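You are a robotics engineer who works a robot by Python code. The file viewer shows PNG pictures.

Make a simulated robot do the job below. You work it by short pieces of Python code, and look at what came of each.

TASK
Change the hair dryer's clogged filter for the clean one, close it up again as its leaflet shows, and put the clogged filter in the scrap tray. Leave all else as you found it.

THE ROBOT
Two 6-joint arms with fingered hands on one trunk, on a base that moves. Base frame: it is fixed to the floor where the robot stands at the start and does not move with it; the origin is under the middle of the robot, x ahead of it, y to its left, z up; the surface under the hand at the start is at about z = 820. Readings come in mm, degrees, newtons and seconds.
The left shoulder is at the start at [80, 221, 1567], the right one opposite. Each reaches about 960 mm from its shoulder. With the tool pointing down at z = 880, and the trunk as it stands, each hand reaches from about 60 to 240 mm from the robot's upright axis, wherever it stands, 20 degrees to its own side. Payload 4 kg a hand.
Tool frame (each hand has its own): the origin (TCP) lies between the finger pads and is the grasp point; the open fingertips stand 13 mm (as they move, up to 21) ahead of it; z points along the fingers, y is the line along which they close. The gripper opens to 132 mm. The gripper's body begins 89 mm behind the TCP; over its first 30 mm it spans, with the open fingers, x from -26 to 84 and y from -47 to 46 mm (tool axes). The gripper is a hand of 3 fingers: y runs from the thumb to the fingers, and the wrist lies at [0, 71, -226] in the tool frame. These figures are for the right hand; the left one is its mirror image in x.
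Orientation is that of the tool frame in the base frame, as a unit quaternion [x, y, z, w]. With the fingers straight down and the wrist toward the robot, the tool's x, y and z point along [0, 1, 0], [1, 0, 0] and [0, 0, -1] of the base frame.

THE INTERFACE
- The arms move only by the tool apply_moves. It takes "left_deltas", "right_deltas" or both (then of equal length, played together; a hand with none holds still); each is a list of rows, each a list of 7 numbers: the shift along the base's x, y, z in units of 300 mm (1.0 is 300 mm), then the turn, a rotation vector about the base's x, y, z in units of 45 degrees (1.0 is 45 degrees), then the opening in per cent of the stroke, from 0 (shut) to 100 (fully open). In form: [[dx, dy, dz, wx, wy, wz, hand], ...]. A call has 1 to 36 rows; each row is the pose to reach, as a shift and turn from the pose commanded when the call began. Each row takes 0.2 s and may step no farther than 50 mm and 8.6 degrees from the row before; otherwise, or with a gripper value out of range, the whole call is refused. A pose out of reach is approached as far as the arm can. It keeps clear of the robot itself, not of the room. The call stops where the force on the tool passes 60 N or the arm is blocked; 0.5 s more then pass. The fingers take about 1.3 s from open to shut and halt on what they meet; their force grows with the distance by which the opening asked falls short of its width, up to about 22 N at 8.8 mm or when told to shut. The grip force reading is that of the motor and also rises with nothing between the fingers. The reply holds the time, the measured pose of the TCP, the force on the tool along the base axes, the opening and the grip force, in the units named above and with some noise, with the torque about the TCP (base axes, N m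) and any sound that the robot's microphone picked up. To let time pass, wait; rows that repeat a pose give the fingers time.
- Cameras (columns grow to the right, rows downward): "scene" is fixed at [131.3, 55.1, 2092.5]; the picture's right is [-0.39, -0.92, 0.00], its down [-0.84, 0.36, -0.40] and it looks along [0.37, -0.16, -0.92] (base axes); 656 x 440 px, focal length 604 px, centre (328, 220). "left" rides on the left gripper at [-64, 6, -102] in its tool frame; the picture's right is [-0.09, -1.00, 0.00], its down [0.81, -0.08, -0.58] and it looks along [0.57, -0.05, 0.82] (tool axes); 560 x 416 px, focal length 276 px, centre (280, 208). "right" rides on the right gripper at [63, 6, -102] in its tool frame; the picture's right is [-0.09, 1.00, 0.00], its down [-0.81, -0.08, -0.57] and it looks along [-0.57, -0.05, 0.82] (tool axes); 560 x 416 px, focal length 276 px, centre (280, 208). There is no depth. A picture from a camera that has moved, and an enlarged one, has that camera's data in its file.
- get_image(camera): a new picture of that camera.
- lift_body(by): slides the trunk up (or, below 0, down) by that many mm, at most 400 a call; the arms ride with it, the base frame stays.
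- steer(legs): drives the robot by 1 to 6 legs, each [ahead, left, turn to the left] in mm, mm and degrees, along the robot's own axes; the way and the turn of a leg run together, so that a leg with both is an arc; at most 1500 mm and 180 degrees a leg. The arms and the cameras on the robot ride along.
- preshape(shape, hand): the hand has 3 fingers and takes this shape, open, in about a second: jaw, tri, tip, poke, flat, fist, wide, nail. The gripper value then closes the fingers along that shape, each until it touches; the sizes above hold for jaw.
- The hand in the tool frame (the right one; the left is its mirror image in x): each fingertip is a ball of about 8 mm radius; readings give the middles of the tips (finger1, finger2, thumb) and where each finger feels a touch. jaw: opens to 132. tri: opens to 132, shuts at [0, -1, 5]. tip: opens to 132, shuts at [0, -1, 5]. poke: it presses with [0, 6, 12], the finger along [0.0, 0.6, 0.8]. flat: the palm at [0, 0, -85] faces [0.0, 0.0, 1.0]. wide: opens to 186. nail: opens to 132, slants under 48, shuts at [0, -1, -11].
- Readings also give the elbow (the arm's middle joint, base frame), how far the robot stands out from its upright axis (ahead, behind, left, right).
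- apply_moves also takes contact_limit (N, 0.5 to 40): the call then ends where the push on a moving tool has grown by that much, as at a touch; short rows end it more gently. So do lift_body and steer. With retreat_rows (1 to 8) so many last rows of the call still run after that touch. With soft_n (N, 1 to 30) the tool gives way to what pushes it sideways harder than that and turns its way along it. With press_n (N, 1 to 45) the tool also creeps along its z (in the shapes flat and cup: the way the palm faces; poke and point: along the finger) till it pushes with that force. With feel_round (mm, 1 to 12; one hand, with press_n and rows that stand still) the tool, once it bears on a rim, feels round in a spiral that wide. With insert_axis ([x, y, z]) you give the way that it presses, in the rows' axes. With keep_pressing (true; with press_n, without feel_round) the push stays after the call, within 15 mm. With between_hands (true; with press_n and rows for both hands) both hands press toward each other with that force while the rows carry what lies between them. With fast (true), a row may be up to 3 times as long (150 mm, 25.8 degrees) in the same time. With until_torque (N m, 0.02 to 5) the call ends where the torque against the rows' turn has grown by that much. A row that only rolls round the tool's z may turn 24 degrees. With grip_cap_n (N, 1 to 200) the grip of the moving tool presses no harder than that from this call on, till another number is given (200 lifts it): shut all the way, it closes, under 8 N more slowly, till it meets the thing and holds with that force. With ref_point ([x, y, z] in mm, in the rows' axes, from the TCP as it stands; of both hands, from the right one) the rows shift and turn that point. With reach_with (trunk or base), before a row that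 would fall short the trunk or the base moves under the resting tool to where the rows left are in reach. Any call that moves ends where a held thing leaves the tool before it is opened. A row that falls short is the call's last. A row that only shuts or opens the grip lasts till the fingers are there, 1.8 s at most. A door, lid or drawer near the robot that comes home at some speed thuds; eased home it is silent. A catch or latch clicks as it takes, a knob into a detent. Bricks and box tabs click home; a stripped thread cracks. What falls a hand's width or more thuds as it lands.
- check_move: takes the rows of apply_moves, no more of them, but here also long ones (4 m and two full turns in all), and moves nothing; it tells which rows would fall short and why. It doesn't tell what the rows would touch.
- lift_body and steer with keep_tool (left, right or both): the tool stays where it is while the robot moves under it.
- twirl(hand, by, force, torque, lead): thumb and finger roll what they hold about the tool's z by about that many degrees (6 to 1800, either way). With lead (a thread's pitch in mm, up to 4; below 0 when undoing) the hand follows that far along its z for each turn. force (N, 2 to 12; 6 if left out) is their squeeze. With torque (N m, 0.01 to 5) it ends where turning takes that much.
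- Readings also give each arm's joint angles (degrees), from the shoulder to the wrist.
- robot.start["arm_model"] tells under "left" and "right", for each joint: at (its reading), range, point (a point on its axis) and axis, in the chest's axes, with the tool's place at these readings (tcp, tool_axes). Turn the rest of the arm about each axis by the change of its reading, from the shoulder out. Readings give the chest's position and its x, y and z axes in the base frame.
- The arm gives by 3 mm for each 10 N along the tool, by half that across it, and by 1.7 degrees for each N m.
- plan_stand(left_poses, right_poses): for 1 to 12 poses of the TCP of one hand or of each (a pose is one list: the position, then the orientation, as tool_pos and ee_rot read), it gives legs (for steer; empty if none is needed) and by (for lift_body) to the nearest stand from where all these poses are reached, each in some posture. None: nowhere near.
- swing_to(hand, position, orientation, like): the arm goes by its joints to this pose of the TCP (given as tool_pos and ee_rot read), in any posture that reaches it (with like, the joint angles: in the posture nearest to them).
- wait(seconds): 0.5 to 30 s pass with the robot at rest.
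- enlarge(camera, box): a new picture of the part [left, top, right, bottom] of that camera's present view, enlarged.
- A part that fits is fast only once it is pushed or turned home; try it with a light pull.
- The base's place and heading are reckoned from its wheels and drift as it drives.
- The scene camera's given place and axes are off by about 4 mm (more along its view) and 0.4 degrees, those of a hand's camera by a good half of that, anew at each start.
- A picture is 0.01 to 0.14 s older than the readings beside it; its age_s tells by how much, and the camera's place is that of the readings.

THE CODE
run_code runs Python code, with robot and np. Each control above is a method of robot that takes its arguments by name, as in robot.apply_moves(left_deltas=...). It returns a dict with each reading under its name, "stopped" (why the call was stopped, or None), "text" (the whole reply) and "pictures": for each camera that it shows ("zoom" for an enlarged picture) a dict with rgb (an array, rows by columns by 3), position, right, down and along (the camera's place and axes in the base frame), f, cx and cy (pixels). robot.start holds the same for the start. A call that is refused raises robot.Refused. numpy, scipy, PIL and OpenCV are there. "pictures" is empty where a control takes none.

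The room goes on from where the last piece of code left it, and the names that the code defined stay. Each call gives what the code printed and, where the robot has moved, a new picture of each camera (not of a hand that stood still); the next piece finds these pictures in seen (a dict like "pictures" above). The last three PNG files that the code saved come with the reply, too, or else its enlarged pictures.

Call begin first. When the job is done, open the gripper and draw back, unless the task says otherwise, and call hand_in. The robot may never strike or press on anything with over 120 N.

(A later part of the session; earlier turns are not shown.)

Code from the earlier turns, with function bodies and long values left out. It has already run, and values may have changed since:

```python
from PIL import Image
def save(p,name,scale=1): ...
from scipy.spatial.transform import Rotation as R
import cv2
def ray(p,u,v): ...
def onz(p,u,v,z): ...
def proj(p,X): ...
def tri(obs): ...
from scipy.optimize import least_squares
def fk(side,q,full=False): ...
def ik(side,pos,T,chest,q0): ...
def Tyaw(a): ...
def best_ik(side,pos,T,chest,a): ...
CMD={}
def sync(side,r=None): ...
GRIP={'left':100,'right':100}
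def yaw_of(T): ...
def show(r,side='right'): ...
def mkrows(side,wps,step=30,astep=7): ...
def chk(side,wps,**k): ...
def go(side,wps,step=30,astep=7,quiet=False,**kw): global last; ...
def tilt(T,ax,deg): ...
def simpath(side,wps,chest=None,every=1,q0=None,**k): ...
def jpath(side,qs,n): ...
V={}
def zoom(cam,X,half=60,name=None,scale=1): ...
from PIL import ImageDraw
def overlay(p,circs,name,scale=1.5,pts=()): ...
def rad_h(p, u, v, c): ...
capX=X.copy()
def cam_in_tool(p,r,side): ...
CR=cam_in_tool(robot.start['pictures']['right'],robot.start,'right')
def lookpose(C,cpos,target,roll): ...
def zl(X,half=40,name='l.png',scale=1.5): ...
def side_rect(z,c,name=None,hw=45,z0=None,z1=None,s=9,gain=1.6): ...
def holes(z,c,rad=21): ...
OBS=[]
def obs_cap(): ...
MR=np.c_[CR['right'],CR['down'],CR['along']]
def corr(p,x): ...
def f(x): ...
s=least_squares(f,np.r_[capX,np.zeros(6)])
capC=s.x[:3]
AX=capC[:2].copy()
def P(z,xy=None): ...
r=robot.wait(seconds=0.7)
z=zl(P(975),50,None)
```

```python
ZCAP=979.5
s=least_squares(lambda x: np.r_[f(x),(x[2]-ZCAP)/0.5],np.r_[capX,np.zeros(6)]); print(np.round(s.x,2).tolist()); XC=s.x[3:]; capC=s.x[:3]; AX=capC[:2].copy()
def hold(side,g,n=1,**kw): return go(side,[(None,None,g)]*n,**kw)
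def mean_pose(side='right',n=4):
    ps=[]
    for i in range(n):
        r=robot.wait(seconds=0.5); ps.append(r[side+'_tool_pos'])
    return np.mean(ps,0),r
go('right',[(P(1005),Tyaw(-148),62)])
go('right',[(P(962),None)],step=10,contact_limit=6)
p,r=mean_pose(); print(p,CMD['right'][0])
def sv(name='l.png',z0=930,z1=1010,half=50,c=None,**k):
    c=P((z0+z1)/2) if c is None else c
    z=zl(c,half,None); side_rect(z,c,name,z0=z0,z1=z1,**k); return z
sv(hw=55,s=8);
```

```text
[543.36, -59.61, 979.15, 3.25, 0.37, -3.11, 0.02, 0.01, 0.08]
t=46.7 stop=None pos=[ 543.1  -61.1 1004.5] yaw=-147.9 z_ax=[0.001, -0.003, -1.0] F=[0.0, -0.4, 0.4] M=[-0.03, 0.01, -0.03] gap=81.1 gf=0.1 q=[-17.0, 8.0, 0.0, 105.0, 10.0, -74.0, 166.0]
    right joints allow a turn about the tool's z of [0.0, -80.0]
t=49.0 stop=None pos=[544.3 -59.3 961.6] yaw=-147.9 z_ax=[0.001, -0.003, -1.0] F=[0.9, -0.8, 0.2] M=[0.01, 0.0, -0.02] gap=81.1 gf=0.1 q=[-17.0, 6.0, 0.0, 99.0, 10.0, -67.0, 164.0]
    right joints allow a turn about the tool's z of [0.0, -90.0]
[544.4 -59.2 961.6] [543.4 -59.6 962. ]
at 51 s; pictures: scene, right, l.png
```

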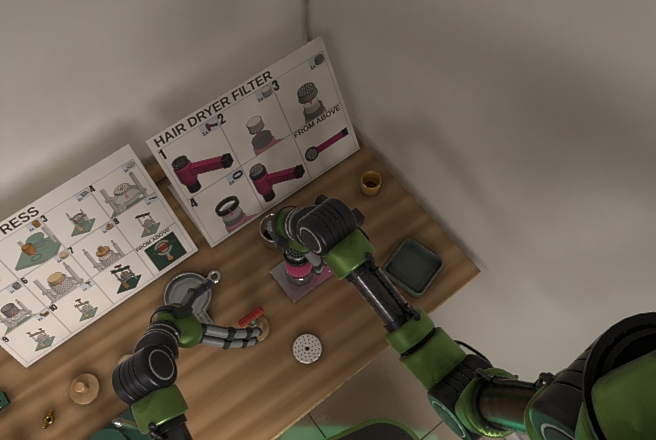

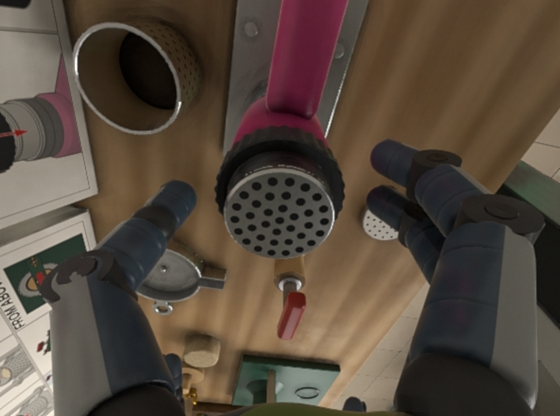

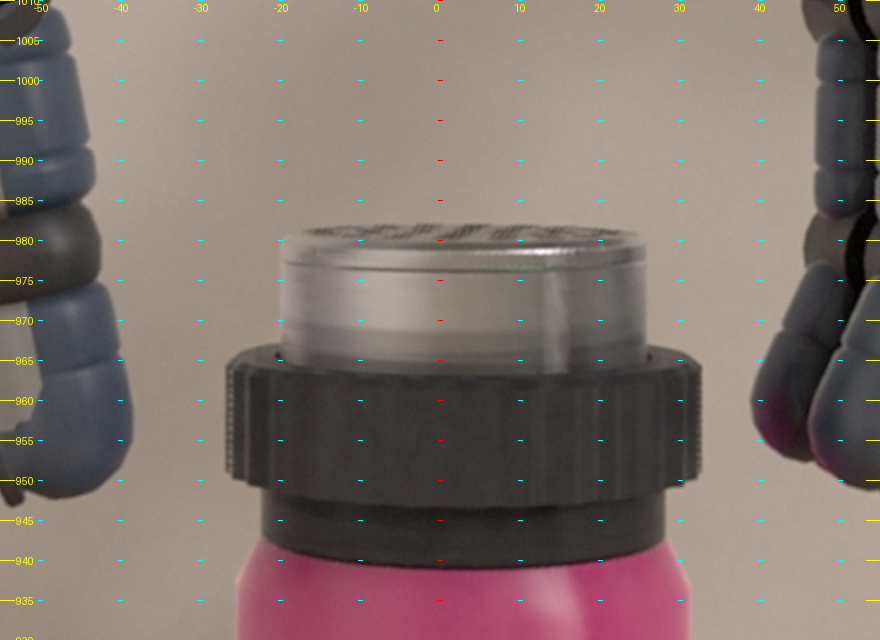

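```python
def nudge(d,side='right',**kw):
    return go(side,[(CMD[side][0]+np.array(d,float),None)],**kw)
def settle(target,side='right',n=2,tol=0.45):
    for i in range(n):
        p,r=mean_pose(side,2); e=np.array(target)-p
        if np.linalg.norm(e)<tol: break
        nudge(e,side,quiet=True)
    p,r=mean_pose(side,2); print('settled',p,'cmd',CMD[side][0]); return p
settle(P(962))
r=hold('right',0,3,grip_cap_n=10); print(r['right_fingertips'])
r=robot.wait(seconds=1); show(r)
sv(hw=55,s=8);
```

```text
settled [540.7 -59.9 960.8] cmd [541.7 -60.1 962.3]
t=57.2 stop=None pos=[540.7 -59.8 960.4] yaw=-147.9 z_ax=[0.001, -0.003, -1.0] F=[0.2, -0.4, -1.2] M=[-0.02, 0.03, 0.02] gap=51.6 gf=9.9 q=[-17.0, 6.0, 0.0, 100.0, 10.0, -67.0, 164.0]
    left_mean force [-0.05, -0.01, -0.03]
    right_mean force [-0.13, 0.24, -0.05]
    right_touch [[11.3, 25.4, 5.1], [-10.1, 25.4, 4.5], [1.1, -30.5, 4.1]]
    right joints allow a turn about the tool's z of [0.0, -90.0]
[[11.3, 30.6, 5.6], [-11.4, 29.5, 6.1], [-0.8, -36.6, 3.5]]
t=58.2 stop=None pos=[540.7 -59.8 960.4] yaw=-147.9 z_ax=[0.001, -0.003, -1.0] F=[0.0, 0.7, 0.4] M=[-0.03, 0.03, -0.01] gap=51.6 gf=10.4 q=[-17.0, 6.0, 0.0, 100.0, 10.0, -67.0, 164.0]
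    left_mean force [0.32, -0.14, -0.23]
    right_mean force [-0.11, 0.86, -0.04]
    right_touch [[10.9, 26.0, 5.2], [-10.0, 25.4, 5.1], [1.6, -30.9, 4.7]]
at 58 s; pictures: scene, right, l.png
```

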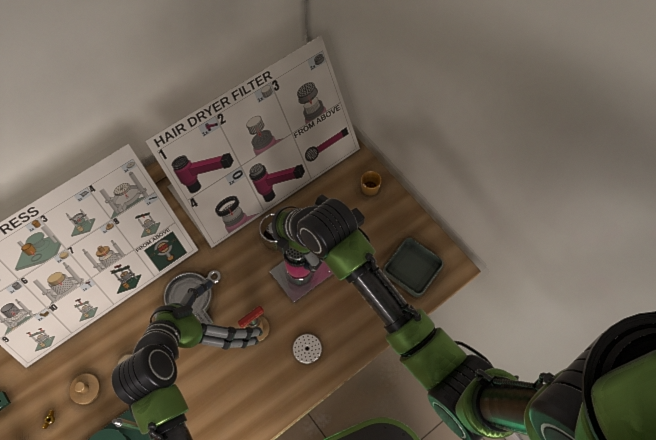

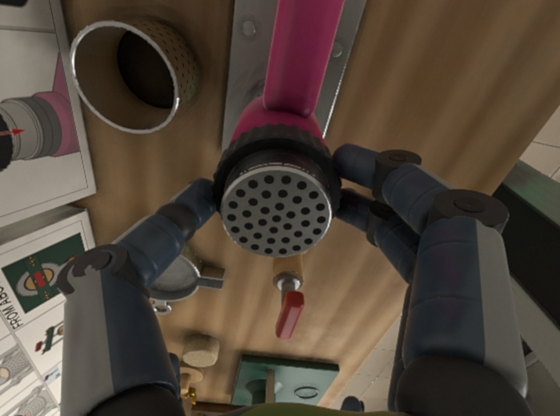

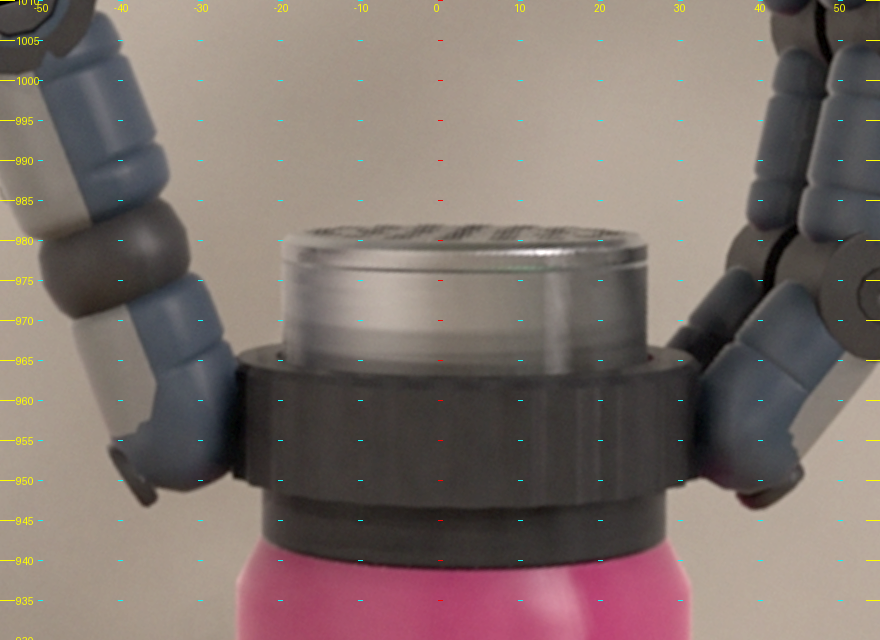

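```python
AX=np.array([543.0,-59.6])
def brief(r,side='right'):
    T=R.from_quat(r[side+'_ee_rot']).as_matrix()
    extra={k:r[k] for k in r if 'sound' in k or 'heard' in k}
    print(f"pos={np.array(r[side+'_tool_pos'])} yaw={yaw_of(T):.1f} F={r.get(side+'_mean force',r[side+'_wrist_force'])} M={r[side+'_torque']} gap={r[side+'_finger_gap']} gf={r[side+'_finger_force']}",(r['stopped'] or '')[:90],extra or '')
r=go('right',[(P(961.5),None,0),(None,None),(None,None)],grip_cap_n=200,quiet=True);brief(r)
for a in (-145,-140,-133,-125):
    r=go('right',[(None,Tyaw(a)),(None,None),(None,None)],astep=2,until_torque=0.9,quiet=True);brief(r)
    if r['stopped']: break
print(r['text'])
sv(hw=55,s=8);
```

```text
pos=[541.7 -59.8 959.5] yaw=-147.9 F=[-1.17, 0.7, 0.11] M=[-0.05, 0.08, -0.04] gap=50.3 gf=22.3  
pos=[542.1 -59.8 959.6] yaw=-145.4 F=[-2.32, 1.3, -0.11] M=[-0.04, 0.11, -0.02] gap=50.3 gf=22.0  
pos=[542.6 -59.3 961.1] yaw=-140.1 F=[-2.83, 1.67, 0.3] M=[-0.06, 0.09, -0.05] gap=50.3 gf=22.2  
pos=[542.5 -59.5 961.1] yaw=-133.2 F=[-2.07, 1.73, -0.18] M=[-0.07, 0.09, -0.01] gap=50.3 gf=21.7  
pos=[543.  -59.5 961.2] yaw=-125.2 F=[-2.95, 0.59, 0.6] M=[-0.1, 0.08, -0.03] gap=50.2 gf=22.2  
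time_s: 64.1
left_tool_pos: [479.0, 102.1, 975.9]
left_ee_rot: [0.763, -0.49, 0.285, 0.311]
left_wrist_force: [-0.3, -0.6, 0.3]
left_mean force: [-0.59, 0.18, 0.17]
left_torque: [0.0, 0.03, 0.03]
left_finger_gap: 131.9
left_finger_force: 0.0
left_shape: jaw
left_fingertips: [[-12.1, 73.8, 4.9], [12.0, 74.3, 5.3], [0.3, -74.7, 4.4]]
left_joint angles: [5.4, -11.8, 0.0, 110.1, 31.3, -55.9, -150.6]
left_elbow: [40.8, 216.4, 1128.1]
right_tool_pos: [543.0, -59.5, 961.2]
right_ee_rot: [0.953, -0.302, -0.002, 0.003]
right_wrist_force: [-2.2, 0.2, -0.3]
right_mean force: [-2.95, 0.59, 0.6]
right_torque: [-0.1, 0.08, -0.03]
right_finger_gap: 50.2
right_finger_force: 22.2
right_shape: tri
right_fingertips: [[11.3, 30.6, 5.6], [-11.4, 29.5, 6.1], [0.2, -36.0, 4.1]]
right_touch: [[11.1, 26.3, 4.4], [-10.5, 24.7, 4.2], [0.9, -29.6, 4.2]]
right_joint angles: [-13.8, 8.7, 0.0, 96.5, 25.9, -74.7, 138.9]
right_elbow: [170.7, -198.6, 1135.5]
right joints allow a turn about the tool's z of: [30.0, -70.0]
trunk travel left (down, up): [-752.0, 88.0]
robot x, y, heading: [-0.3, 2.0, 0.0]
stands out: [618.0, 290.0, 311.0, 307.0]
chest position: [1.7, 0.3, 1500.2]
chest axes: [[1.0, -0.0001, -0.0016], [0.0001, 1.0, -0.0002], [0.0016, 0.0002, 1.0]]
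at 64 s; pictures: scene, right, l.png
```

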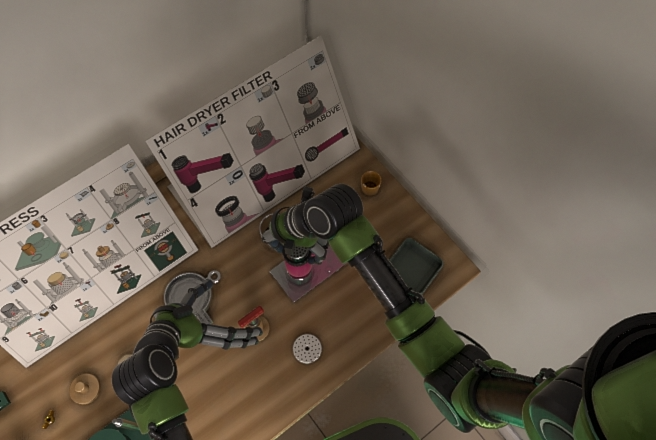

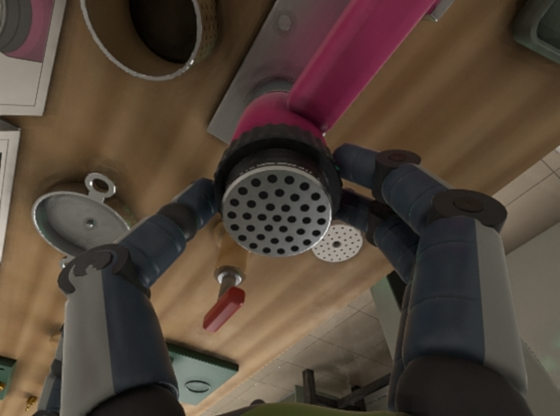

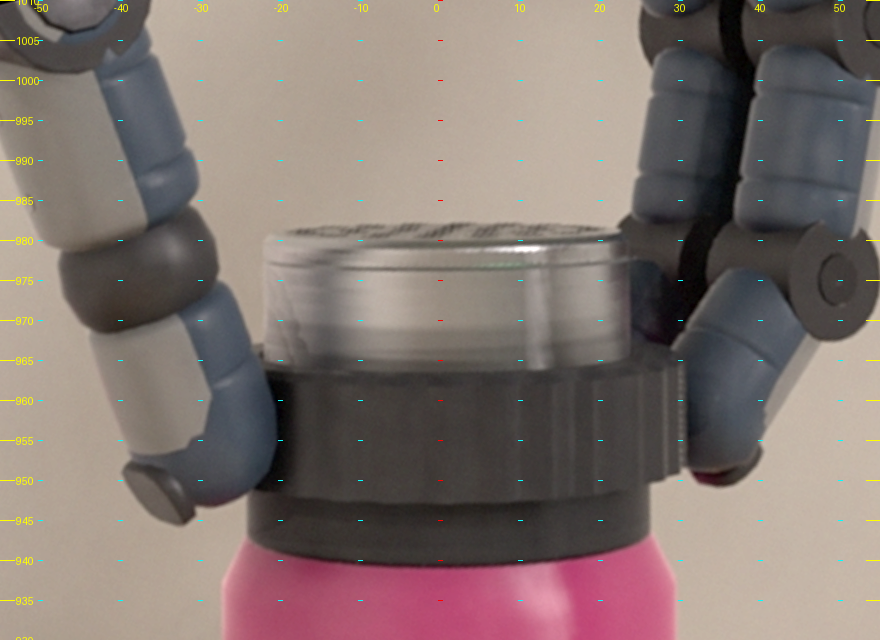

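```python
for a in (-110,-95,-80,-68):
    r=go('right',[(None,Tyaw(a)),(None,None),(None,None)],astep=5,until_torque=0.6,quiet=True);brief(r)
    if r['stopped']: break
print(r['right_joint angles'],r['right_touch'])
sv(hw=55,s=8);
```

```text
pos=[542.5 -60.3 961.7] yaw=-110.0 F=[-1.41, 0.42, 0.15] M=[-0.07, 0.02, 0.0] gap=50.2 gf=22.1  
pos=[542.3 -60.8 961.3] yaw=-95.0 F=[-0.23, -1.17, -0.1] M=[-0.09, -0.02, -0.02] gap=50.1 gf=21.9  
pos=[542.8 -61.6 961.3] yaw=-80.1 F=[-0.34, -1.29, -0.22] M=[-0.08, -0.01, -0.04] gap=50.1 gf=21.6  
pos=[542.9 -61.3 961.3] yaw=-68.4 F=[-0.89, -1.26, 0.17] M=[-0.05, -0.05, -0.02] gap=50.1 gf=22.0  
[-11.1, 18.2, 0.0, 83.6, 40.9, -105.7, 89.6] [[11.3, 26.4, 5.5], [-9.7, 24.8, 5.4], [1.3, -30.1, 3.9]]
at 69 s; pictures: scene, right, l.png
```

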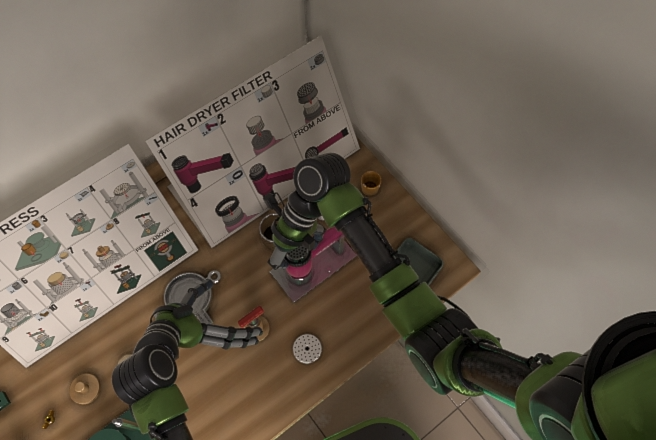

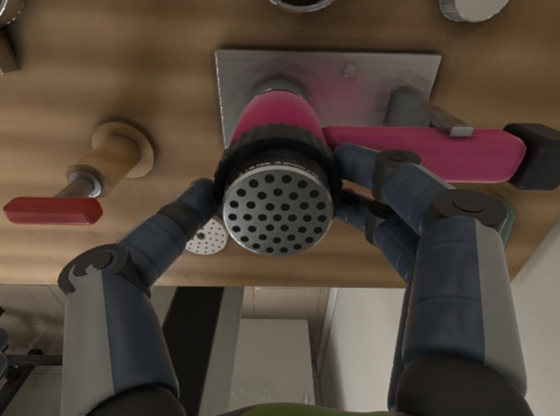

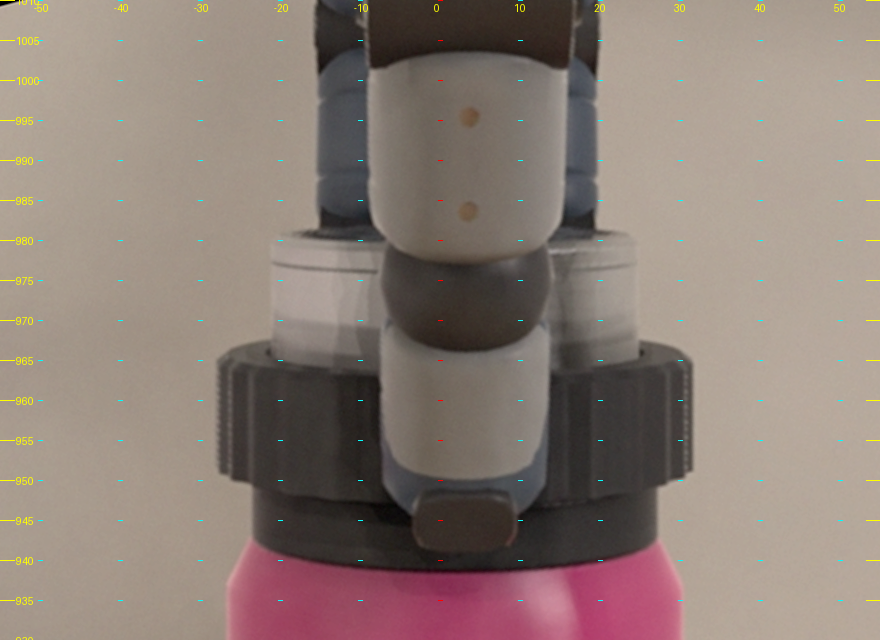

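```python
def ring_meas(z):
    im=np.asarray(side_rect(z,P(965),None,hw=45,z0=925,z1=1005,s=10,gain=1.0)).astype(float)
    # pink edge in the central column; ring top via dark mask at the ring's flanks
    red=im[:,:,0]-im[:,:,1]; g=im.mean(2)
    row=int((1005-931)*10); xs=np.where(red[row-3:row+3].mean(0)[60:-60]>35)[0]+60; cx=(xs.min()+xs.max())/2
    col=red[:,int(cx)-25:int(cx)-8].mean(1); zp=1005-np.argmax(col>35)/10
    out=[]
    for off in (-262,262):
        c=np.median(g[:,int(cx+off)-8:int(cx+off)+8],axis=1); bg=np.median(c[150:200]); dk=c[int((1005-960)*10)]
        i=int((1005-960)*10)
        while c[i]<(bg+dk)/2 and i>0: i-=1
        out.append(1005-i/10)
    c=np.median(g[:,int(cx)+40:int(cx)+80],axis=1); cc=np.convolve(c,np.ones(5)/5,'same'); d=np.diff(cc)
    lo,hi=int((1005-957)*10),int((1005-942.5)*10); zb=1005-(lo+np.argmin(d[lo:hi]))/10
    print(f'cx={cx/10-45:.1f} pink={zp:.1f} ringtop={np.round(out,1)} rel={np.mean(out)-zp:.2f} bottom rel={zb-zp:.1f}')
    return np.mean(out)-zp
ring_meas(V['L0'])
TURN=80
def regrip(a,z,g=56):
    go('right',[(None,None,g)],quiet=True)
    go('right',[(P(z),Tyaw(a))],astep=8,quiet=True)
regrip(-148,962)
z=sv(hw=55,s=8,name='a.png'); ring_meas(z)
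r=hold('right',0,3,quiet=True); brief(r)
r=go('right',[(P(962.8),Tyaw(-68)),(None,None),(None,None)],astep=6,until_torque=0.6,quiet=True);brief(r); TURN+=80
regrip(-148,963)
z=sv(hw=55,s=8); ring_meas(z)
```

```text
cx=2.6 pink=1005.0 ringtop=[966.3 966.2] rel=-38.75 bottom rel=-58.5
cx=2.1 pink=1005.0 ringtop=[965.4 967. ] rel=-38.80 bottom rel=-57.6
pos=[542.5 -61.2 960.9] yaw=-148.0 F=[-0.01, -0.13, -0.01] M=[-0.09, 0.06, 0.04] gap=50.5 gf=22.7  
pos=[542.2 -60.4 962.3] yaw=-68.1 F=[0.37, 1.34, -0.17] M=[0.0, -0.01, -0.04] gap=50.4 gf=22.4  
cx=2.8 pink=938.9 ringtop=[967.6 967.6] rel=28.70 bottom rel=9.3
at 82 s; pictures: scene, right, a.png, l.png
```

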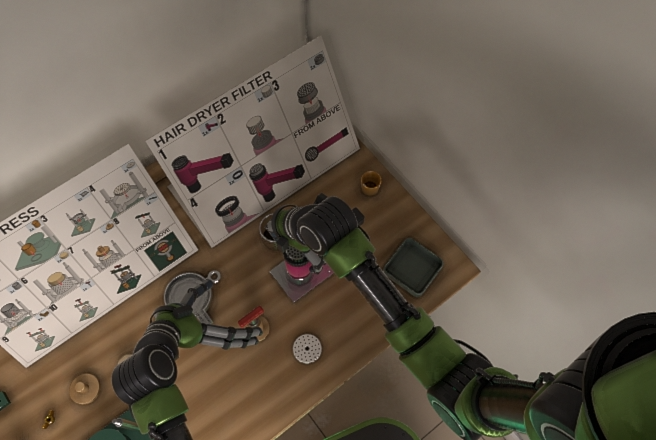

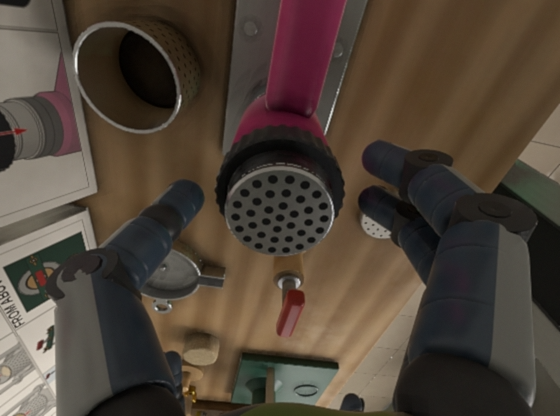

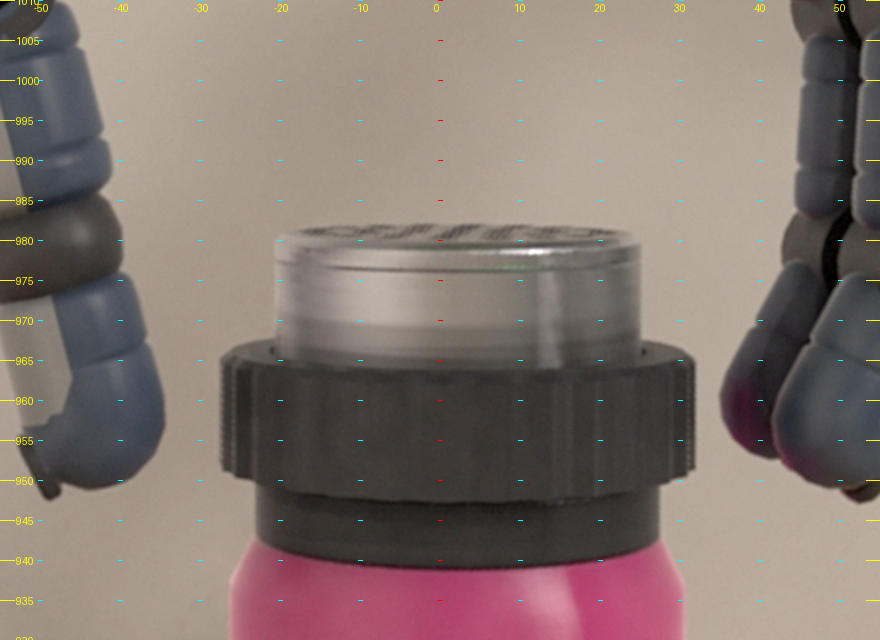

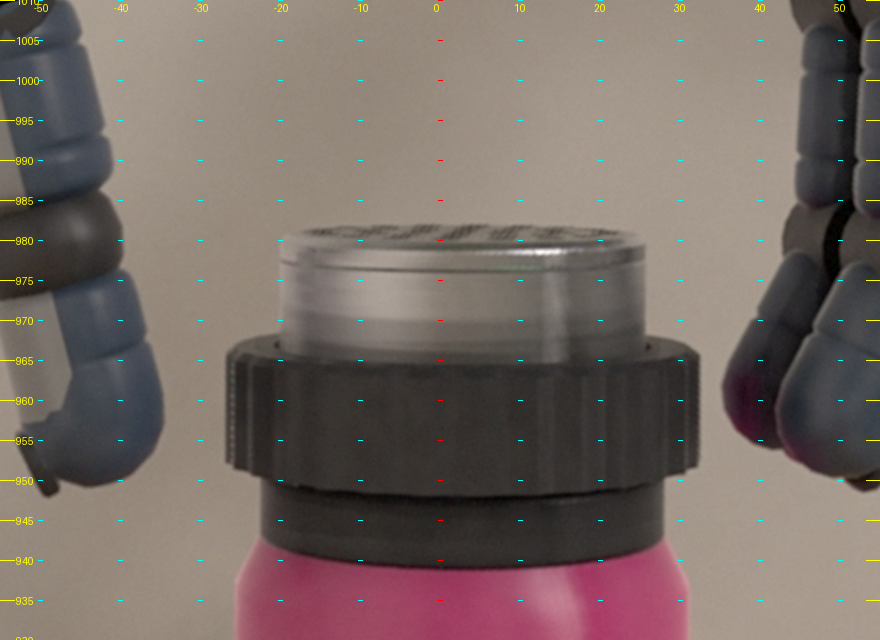

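```python
def ring_meas(z):
    im=np.asarray(side_rect(z,P(965),None,hw=45,z0=925,z1=1005,s=10,gain=1.0)).astype(float)
    red=(im[:,:,0]-im[:,:,1])/(im[:,:,0]+im[:,:,1]+1); g=im.mean(2)
    row=int((1005-931)*10); xs=np.where(red[row-3:row+3].mean(0)[60:-60]>0.17)[0]+60; cx=(xs.min()+xs.max())/2
    col=red[:,int(cx)-25:int(cx)-8].mean(1); i0=int((1005-946)*10); th=(col[row]+col[i0+20])/2; zp=1005-(i0+np.argmax(col[i0:]>th))/10
    out=[]
    for off in (-262,262):
        c=np.median(g[:,int(cx+off)-8:int(cx+off)+8],axis=1); bg=np.median(c[150:200]); dk=c[int((1005-962)*10)]
        i=int((1005-962)*10)
        while c[i]<(bg+dk)/2 and i>0: i-=1
        out.append(1005-i/10)
    print(f'cx={cx/10-45:.1f} pink={zp:.1f} ringtop={np.round(out,1)} rel={np.mean(out)-zp:.2f}')
    return np.mean(out)-zp
REL0=ring_meas(V['L0']); ring_meas(z)
def unscrew_stroke():
    global TURN
    z0=962+TURN/120
    r=hold('right',0,3,quiet=True); brief(r)
    r=go('right',[(P(z0+0.7),Tyaw(-68)),(None,None),(None,None)],astep=6,until_torque=0.6,quiet=True);brief(r); TURN+=80
    r=go('right',[(P(z0+2.7),None),(None,None),(None,None),(None,None)],step=1,quiet=True);print('pull',end=' ');brief(r)
    fz=r['right_mean force'][2]
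    r=go('right',[(P(z0+0.7),None),(None,None)],step=1,quiet=True)
    return fz
for i in range(2):
    fz=unscrew_stroke()
    regrip(-148,962+TURN/120); z=sv(hw=55,s=8); print('TURN',TURN,end=' '); ring_meas(z)
```

```text
cx=2.5 pink=938.9 ringtop=[966.3 966.2] rel=27.35
cx=2.8 pink=939.2 ringtop=[967.5 967.5] rel=28.30
pos=[542.2 -60.7 960.9] yaw=-147.6 F=[0.1, 0.36, -0.12] M=[-0.02, 0.01, 0.0] gap=51.2 gf=22.0  
pos=[542.4 -59.6 963.3] yaw=-68.1 F=[-0.39, 1.34, 0.23] M=[-0.08, -0.02, -0.02] gap=51.2 gf=22.1  
pull pos=[544.  -59.5 963.1] yaw=-68.2 F=[-0.01, 0.67, -1.78] M=[0.04, 0.02, -0.03] gap=51.2 gf=22.5  
TURN 240 cx=2.6 pink=939.3 ringtop=[966.9 968.2] rel=28.25
pos=[542.5 -59.7 963. ] yaw=-147.9 F=[-0.11, 0.13, -0.11] M=[-0.04, 0.06, -0.04] gap=51.1 gf=22.1  
pos=[542.3 -60.8 963.6] yaw=-68.3 F=[-0.27, 0.66, 0.13] M=[-0.03, -0.03, -0.02] gap=51.1 gf=21.8  
pull pos=[542.7 -59.6 964.7] yaw=-68.3 F=[-0.09, -0.5, -2.09] M=[0.09, 0.02, -0.06] gap=50.3 gf=21.8  
TURN 320 cx=3.1 pink=939.2 ringtop=[967.4 968.9] rel=28.95
at 106 s; pictures: scene, l.png
```

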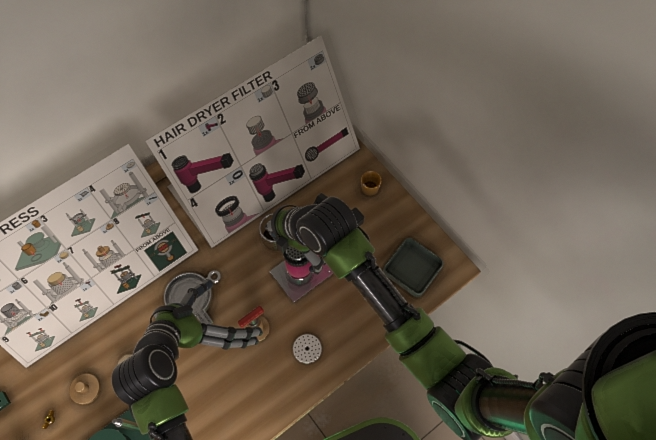

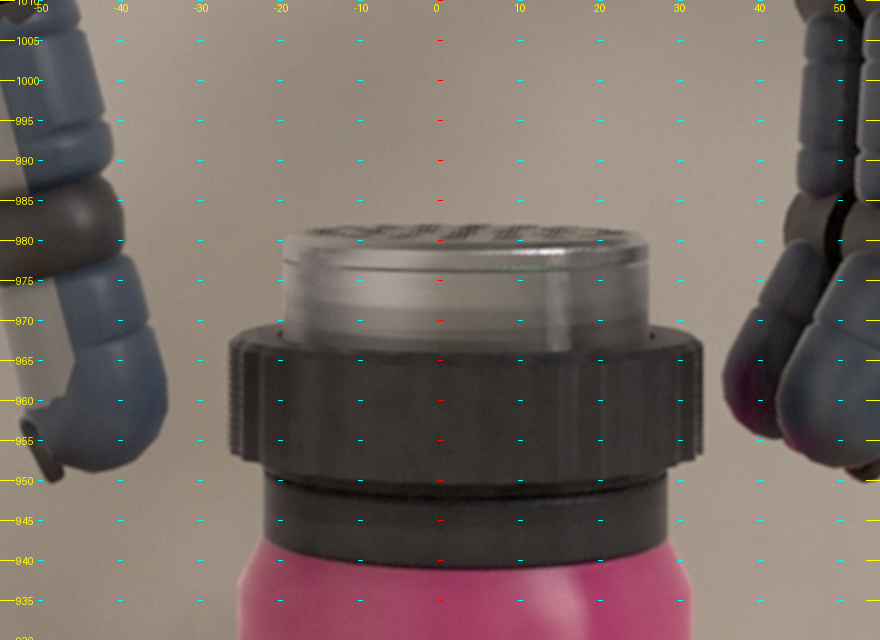

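```python
for i in range(4):
    fz=unscrew_stroke()
    if fz>-0.8: print('maybe free at',TURN); break
    regrip(-148,962+TURN/120); z=sv(hw=55,s=8); print('TURN',TURN,end=' '); ring_meas(z)
z=sv(hw=55,s=8)
```

```text
pos=[542.9 -60.  963.6] yaw=-147.9 F=[0.21, -0.28, -0.03] M=[-0.02, 0.04, 0.0] gap=51.0 gf=22.4  
pos=[543.5 -58.8 964. ] yaw=-68.2 F=[0.29, 1.21, -0.33] M=[-0.05, -0.06, -0.01] gap=50.9 gf=21.7  
pull pos=[541.3 -60.  965.8] yaw=-68.3 F=[0.5, -0.11, -2.32] M=[-0.01, -0.02, 0.02] gap=51.2 gf=21.6  
TURN 400 cx=2.6 pink=939.3 ringtop=[969.5 969.5] rel=30.20
pos=[542.8 -58.9 964.6] yaw=-148.0 F=[0.03, 0.44, 0.06] M=[-0.01, 0.07, -0.03] gap=51.4 gf=22.5  
pos=[542.5 -59.  965.2] yaw=-68.2 F=[-1.34, 1.17, -0.32] M=[-0.06, -0.02, 0.0] gap=51.2 gf=21.8  
pull pos=[543.1 -59.3 966.2] yaw=-68.2 F=[-0.92, 1.0, -1.91] M=[0.01, -0.02, -0.06] gap=51.0 gf=22.1  
TURN 480 cx=2.5 pink=939.3 ringtop=[969.  970.1] rel=30.25
pos=[543.4 -60.4 964.2] yaw=-147.9 F=[-0.12, 0.03, 0.16] M=[-0.03, 0.06, -0.05] gap=50.8 gf=21.8  
pos=[542.6 -60.4 965.9] yaw=-68.2 F=[0.06, 0.98, -0.22] M=[0.03, 0.0, -0.03] gap=50.8 gf=22.2  
pull pos=[542.6 -59.7 968.1] yaw=-68.3 F=[0.16, -0.18, -2.8] M=[0.14, 0.01, -0.05] gap=50.8 gf=22.0  
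TURN 560 cx=2.7 pink=939.3 ringtop=[969.6 970.8] rel=30.90
pos=[541.8 -59.3 966.8] yaw=-147.7 F=[0.39, 0.44, -0.07] M=[-0.06, -0.01, -0.01] gap=50.5 gf=21.6  
pos=[542.9 -58.6 965.7] yaw=-68.1 F=[-1.73, 1.81, -0.34] M=[-0.05, -0.05, -0.03] gap=50.5 gf=21.9  
pull pos=[541.2 -60.1 969. ] yaw=-68.1 F=[0.07, 0.44, -2.36] M=[-0.02, -0.02, 0.05] gap=50.5 gf=21.9  
TURN 640 cx=2.5 pink=939.3 ringtop=[970.5 971.5] rel=31.70
at 151 s; pictures: scene, right, l.png
```

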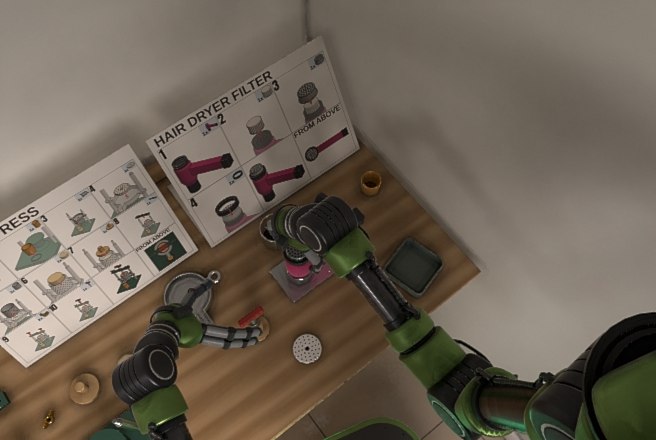

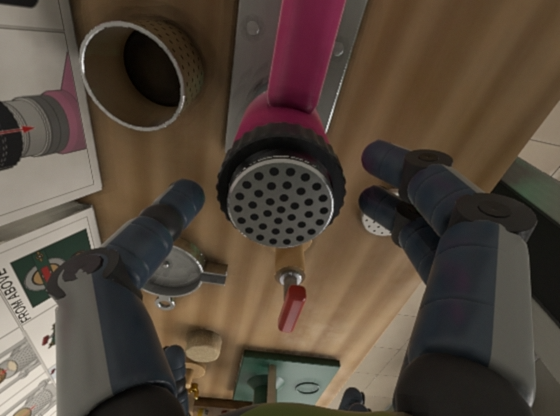

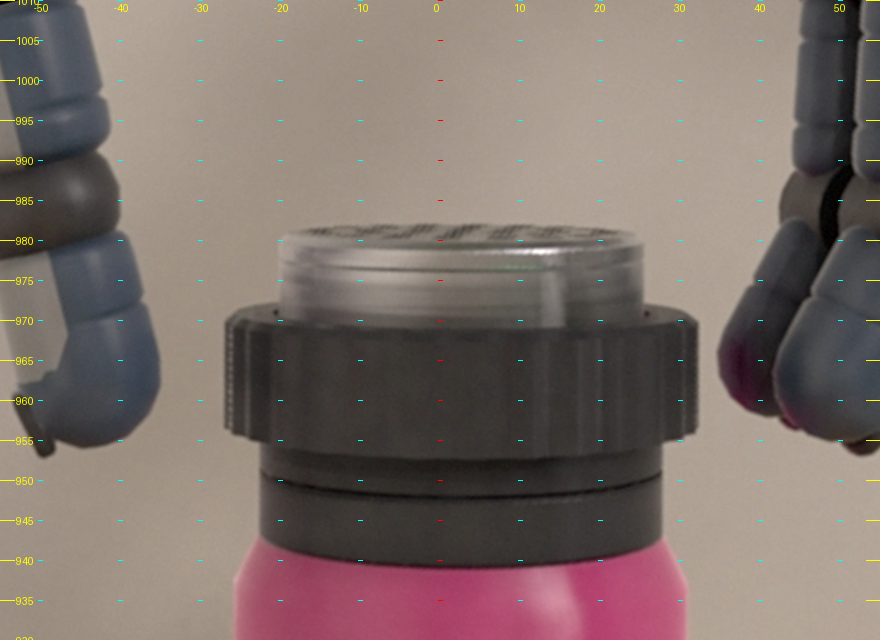

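```python
for i in range(4):
    fz=unscrew_stroke()
    if fz>-0.8: print('maybe free at',TURN); break
    regrip(-148,962+TURN/120); z=sv(hw=55,s=8); print('TURN',TURN,end=' '); ring_meas(z)
z=sv(hw=55,s=8)
```

```text
pos=[542.5 -59.5 965.9] yaw=-147.9 F=[0.1, -0.28, 0.03] M=[-0.05, 0.03, 0.0] gap=49.9 gf=22.1  
pos=[541.9 -59.4 966.4] yaw=-68.2 F=[-0.65, 1.42, -0.39] M=[-0.1, -0.01, 0.01] gap=50.0 gf=22.1  
pull pos=[542.8 -59.5 968.5] yaw=-68.2 F=[0.0, 0.23, -2.7] M=[0.05, 0.01, 0.01] gap=49.9 gf=22.3  
TURN 720 cx=2.6 pink=939.4 ringtop=[971.  972.2] rel=32.20
pos=[543.1 -57.9 966.6] yaw=-147.9 F=[0.07, 0.14, 0.18] M=[0.02, 0.05, 0.04] gap=50.7 gf=22.1  
pos=[541.2 -58.8 968.3] yaw=-68.1 F=[-0.9, 1.28, 0.08] M=[-0.03, 0.0, -0.03] gap=50.4 gf=22.0  
pull pos=[542.1 -60.4 970.1] yaw=-68.1 F=[0.39, 0.56, -0.15] M=[-0.01, 0.01, 0.03] gap=50.4 gf=22.5  
maybe free at 800
at 170 s; pictures: scene, right, l.png
```

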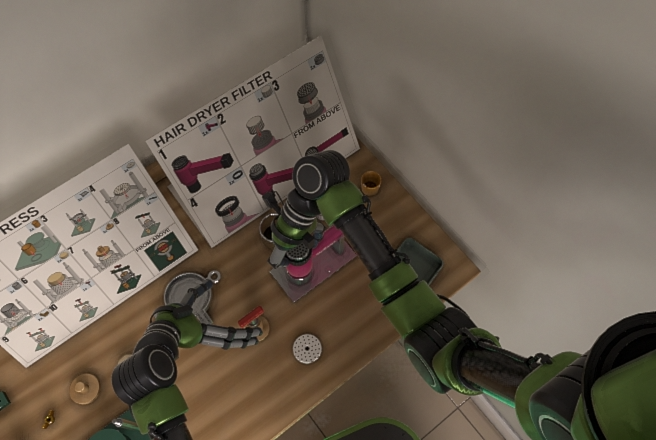

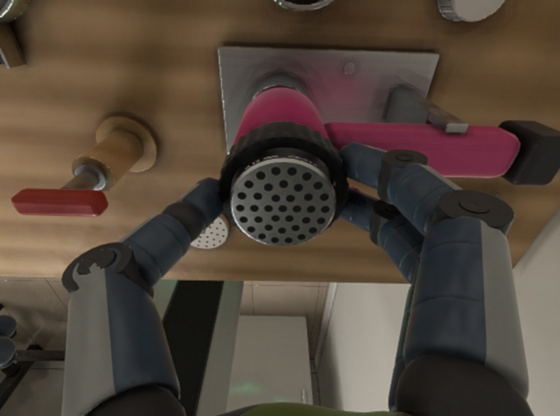

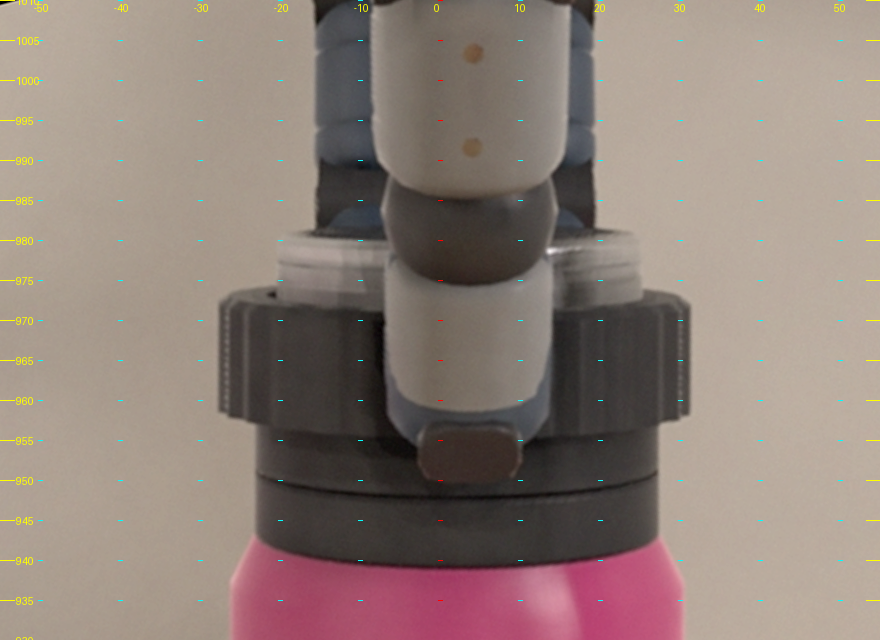

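```python
r=go('right',[(P(980),None),(None,None),(None,None)],step=2,contact_limit=2.5,quiet=True);brief(r)
z=sv(hw=55,s=8,name='a.png')
if not r['stopped']:
    r=go('right',[(P(988),Tyaw(-80)),(P(1000),Tyaw(-95)),(None,None),(None,None)],step=2,astep=4,contact_limit=2.5,quiet=True);brief(r)
    z=sv(hw=55,s=8,z1=1020,z0=935)
```

```text
pos=[541.1 -60.6 979.5] yaw=-68.1 F=[-0.44, 0.0, 0.1] M=[-0.02, -0.02, -0.03] gap=50.7 gf=22.5  
pos=[542.9 -58.6 999.1] yaw=-94.9 F=[0.61, -0.05, -0.13] M=[0.01, 0.0, 0.01] gap=50.7 gf=21.8
at 174 s; pictures: scene, right, a.png, l.png
```

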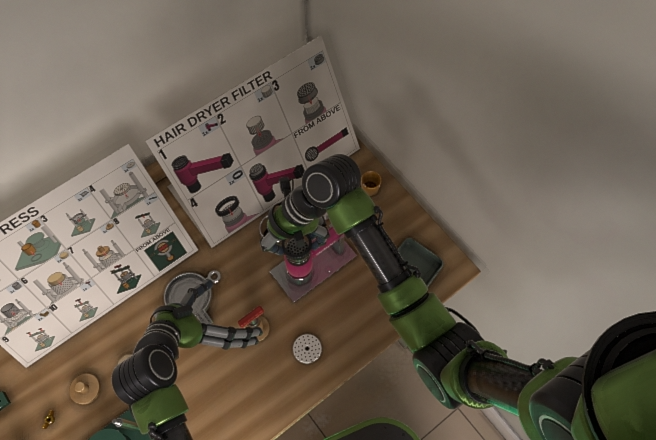

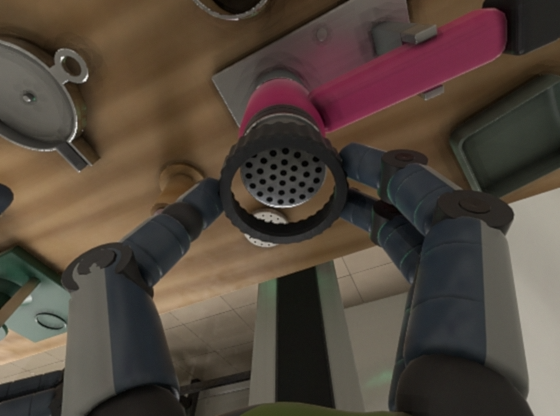

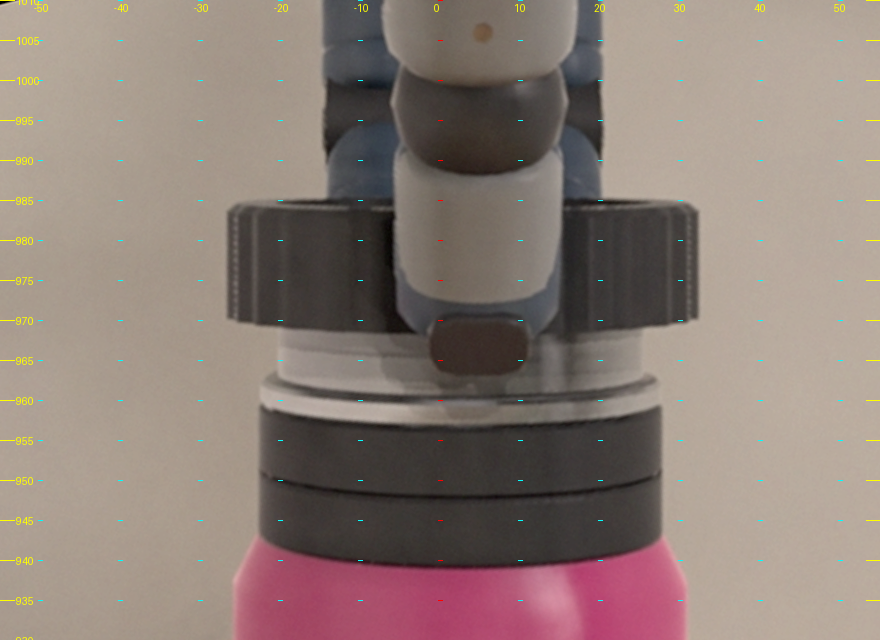

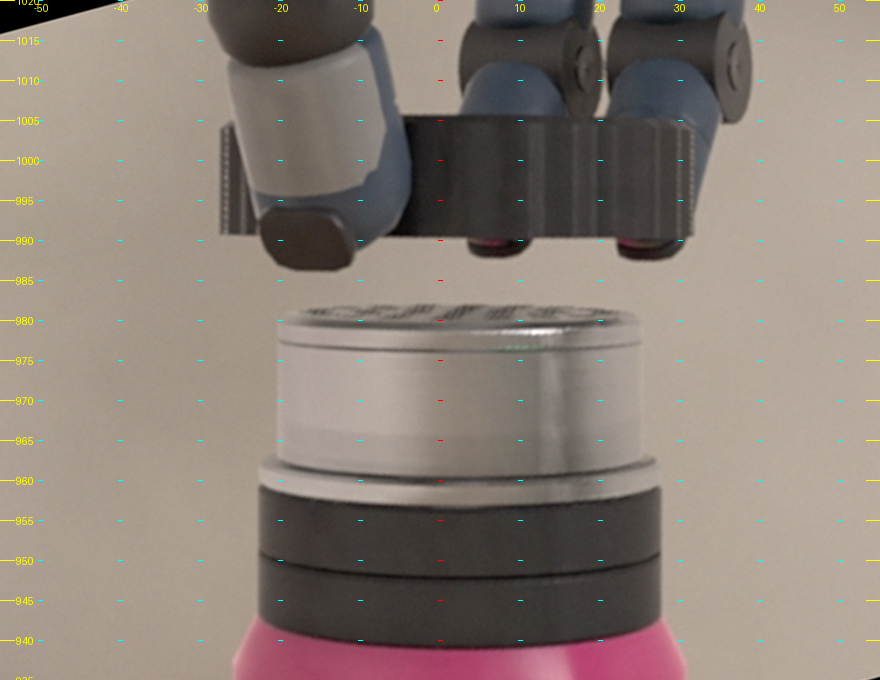

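```python
V['capseat']=z
RINGXY=np.array([408,-102.]); CAPXY=np.array([428,-182.])
W=[(P(1012),Tyaw(-105)),(P(1012,(440,-90)),Tyaw(-120)),(P(960,RINGXY),None),(P(865,RINGXY),None)]
chk('right',W+[(P(830,RINGXY),None)])
r=go('right',W,step=20)
```

```text
15 every row is in reach
right fingertips at the last pose, as now bent (base frame): [[401.0, -138.0, 825.0], [381.0, -124.0, 825.0], [424.0, -74.0, 827.0]]
t=178.2 stop=None pos=[ 407.9 -102.   864.9] yaw=-119.8 z_ax=[-0.001, 0.002, -1.0] F=[-1.0, 0.5, 0.1] M=[0.03, 0.01, 0.0] gap=50.8 gf=22.3 q=[-11.0, -13.0, 0.0, 103.0, 32.0, -66.0, 124.0]
    right_touch [[10.1, 29.5, 4.7], [-9.3, 27.2, 6.1], [0.0, -28.3, 2.8]]
    right joints allow a turn about the tool's z of [30.0, -80.0]
at 178 s; pictures: scene, right
```

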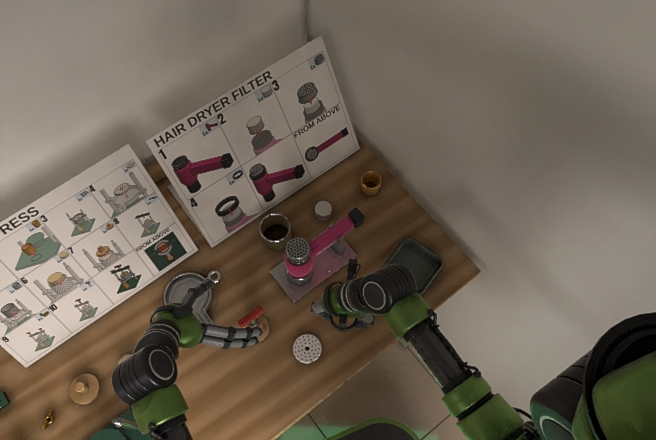

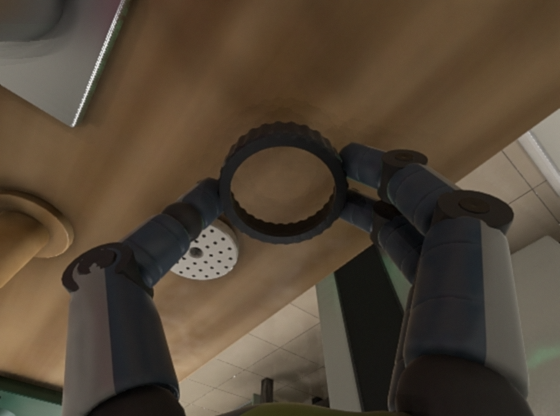

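```python
r=go('right',[(P(848,RINGXY),None)],step=5,contact_limit=2.5,quiet=True);brief(r)
if not r['stopped']:
    r=go('right',[(P(818,RINGXY),None)],step=1,contact_limit=2,quiet=True);brief(r)
r=robot.wait(seconds=0.5);brief(r);print(r['right_fingertips'],r.get('right_touch'))
ZT_TCP=r['right_tool_pos'][2]
```

```text
pos=[ 406.3 -101.4  848.7] yaw=-119.8 F=[-0.2, -0.4, -1.1] M=[-0.01, 0.0, 0.02] gap=50.8 gf=22.1  
pos=[ 408.1 -101.7  834.8] yaw=-119.8 F=[0.2, -0.4, 0.5] M=[0.01, -0.04, -0.02] gap=50.7 gf=21.2 stopped in row 16 (right hand): the force on the tool changed by as much as was asked; the 
pos=[ 407.9 -101.8  835. ] yaw=-119.8 F=[-0.09, 0.24, -0.08] M=[0.01, 0.01, 0.0] gap=50.7 gf=21.9  
[[12.1, 33.7, 4.7], [-12.2, 31.9, 4.9], [-0.3, -33.9, 2.7]] [[9.6, 29.8, 4.4], [-10.8, 26.9, 4.8], [0.0, -28.7, 3.4]]
at 184 s; pictures: scene, right
```

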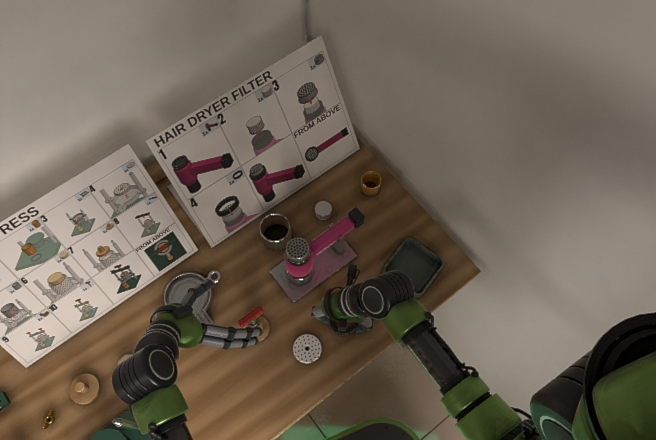

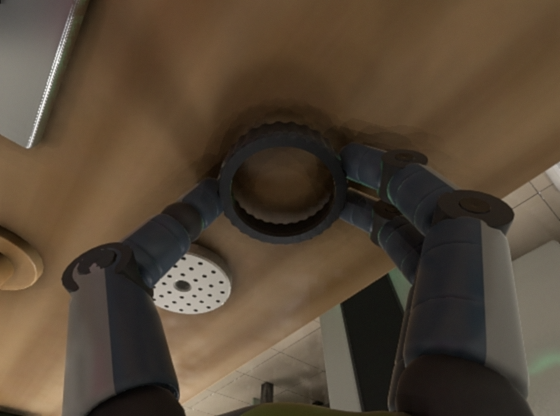

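```python
r=go('right',[(P(830,RINGXY),None)],step=0.5,contact_limit=3,quiet=True);brief(r)
r=robot.wait(seconds=0.5);brief(r)
if r['right_tool_pos'][2]>832:
    nudge([0,0,0.7],quiet=True)
    r=go('right',[(None,None,40),(None,None,43),(None,None,48),(None,None,56)],quiet=True);brief(r); print(r['text'][-300:])
    r=go('right',[(P(880,RINGXY),None)],step=10,quiet=True)
    def zc(X,half=60,name=None,scale=1.5): return corr(zoom('right',X,half,name,scale),XC)
    robot.wait(seconds=0.5)
    z=zc(P(830,RINGXY),60); overlay(z,[(P(836,RINGXY),28.5),(P(836,RINGXY),23.5),(P(822,RINGXY),29.5)],'a.png')
```

```text
pos=[ 408.  -103.9  833.9] yaw=-119.8 F=[0.5, 0.1, -0.8] M=[0.01, 0.01, 0.0] gap=50.7 gf=21.8 stopped in row 4 (right hand): the force on the tool changed by as much as was asked; the  
pos=[ 408.1 -103.5  833.6] yaw=-119.8 F=[-0.3, 0.01, 0.6] M=[-0.04, 0.04, 0.02] gap=50.7 gf=21.9  
pos=[ 407.3 -101.8  835. ] yaw=-119.8 F=[0.05, -0.11, -0.3] M=[-0.01, 0.0, 0.0] gap=72.6 gf=0.0  

right joints allow a turn about the tool's z of: [30.0, -90.0]
trunk travel left (down, up): [-752.0, 88.0]
robot x, y, heading: [-0.3, 2.0, 0.0]
stands out: [564.0, 290.0, 311.0, 305.0]
chest position: [2.4, 0.5, 1500.2]
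chest axes: [[1.0, 0.0, -0.0012], [0.0, 1.0, -0.0001], [0.0012, 0.0001, 1.0]]
at 190 s; pictures: scene, right, a.png
```

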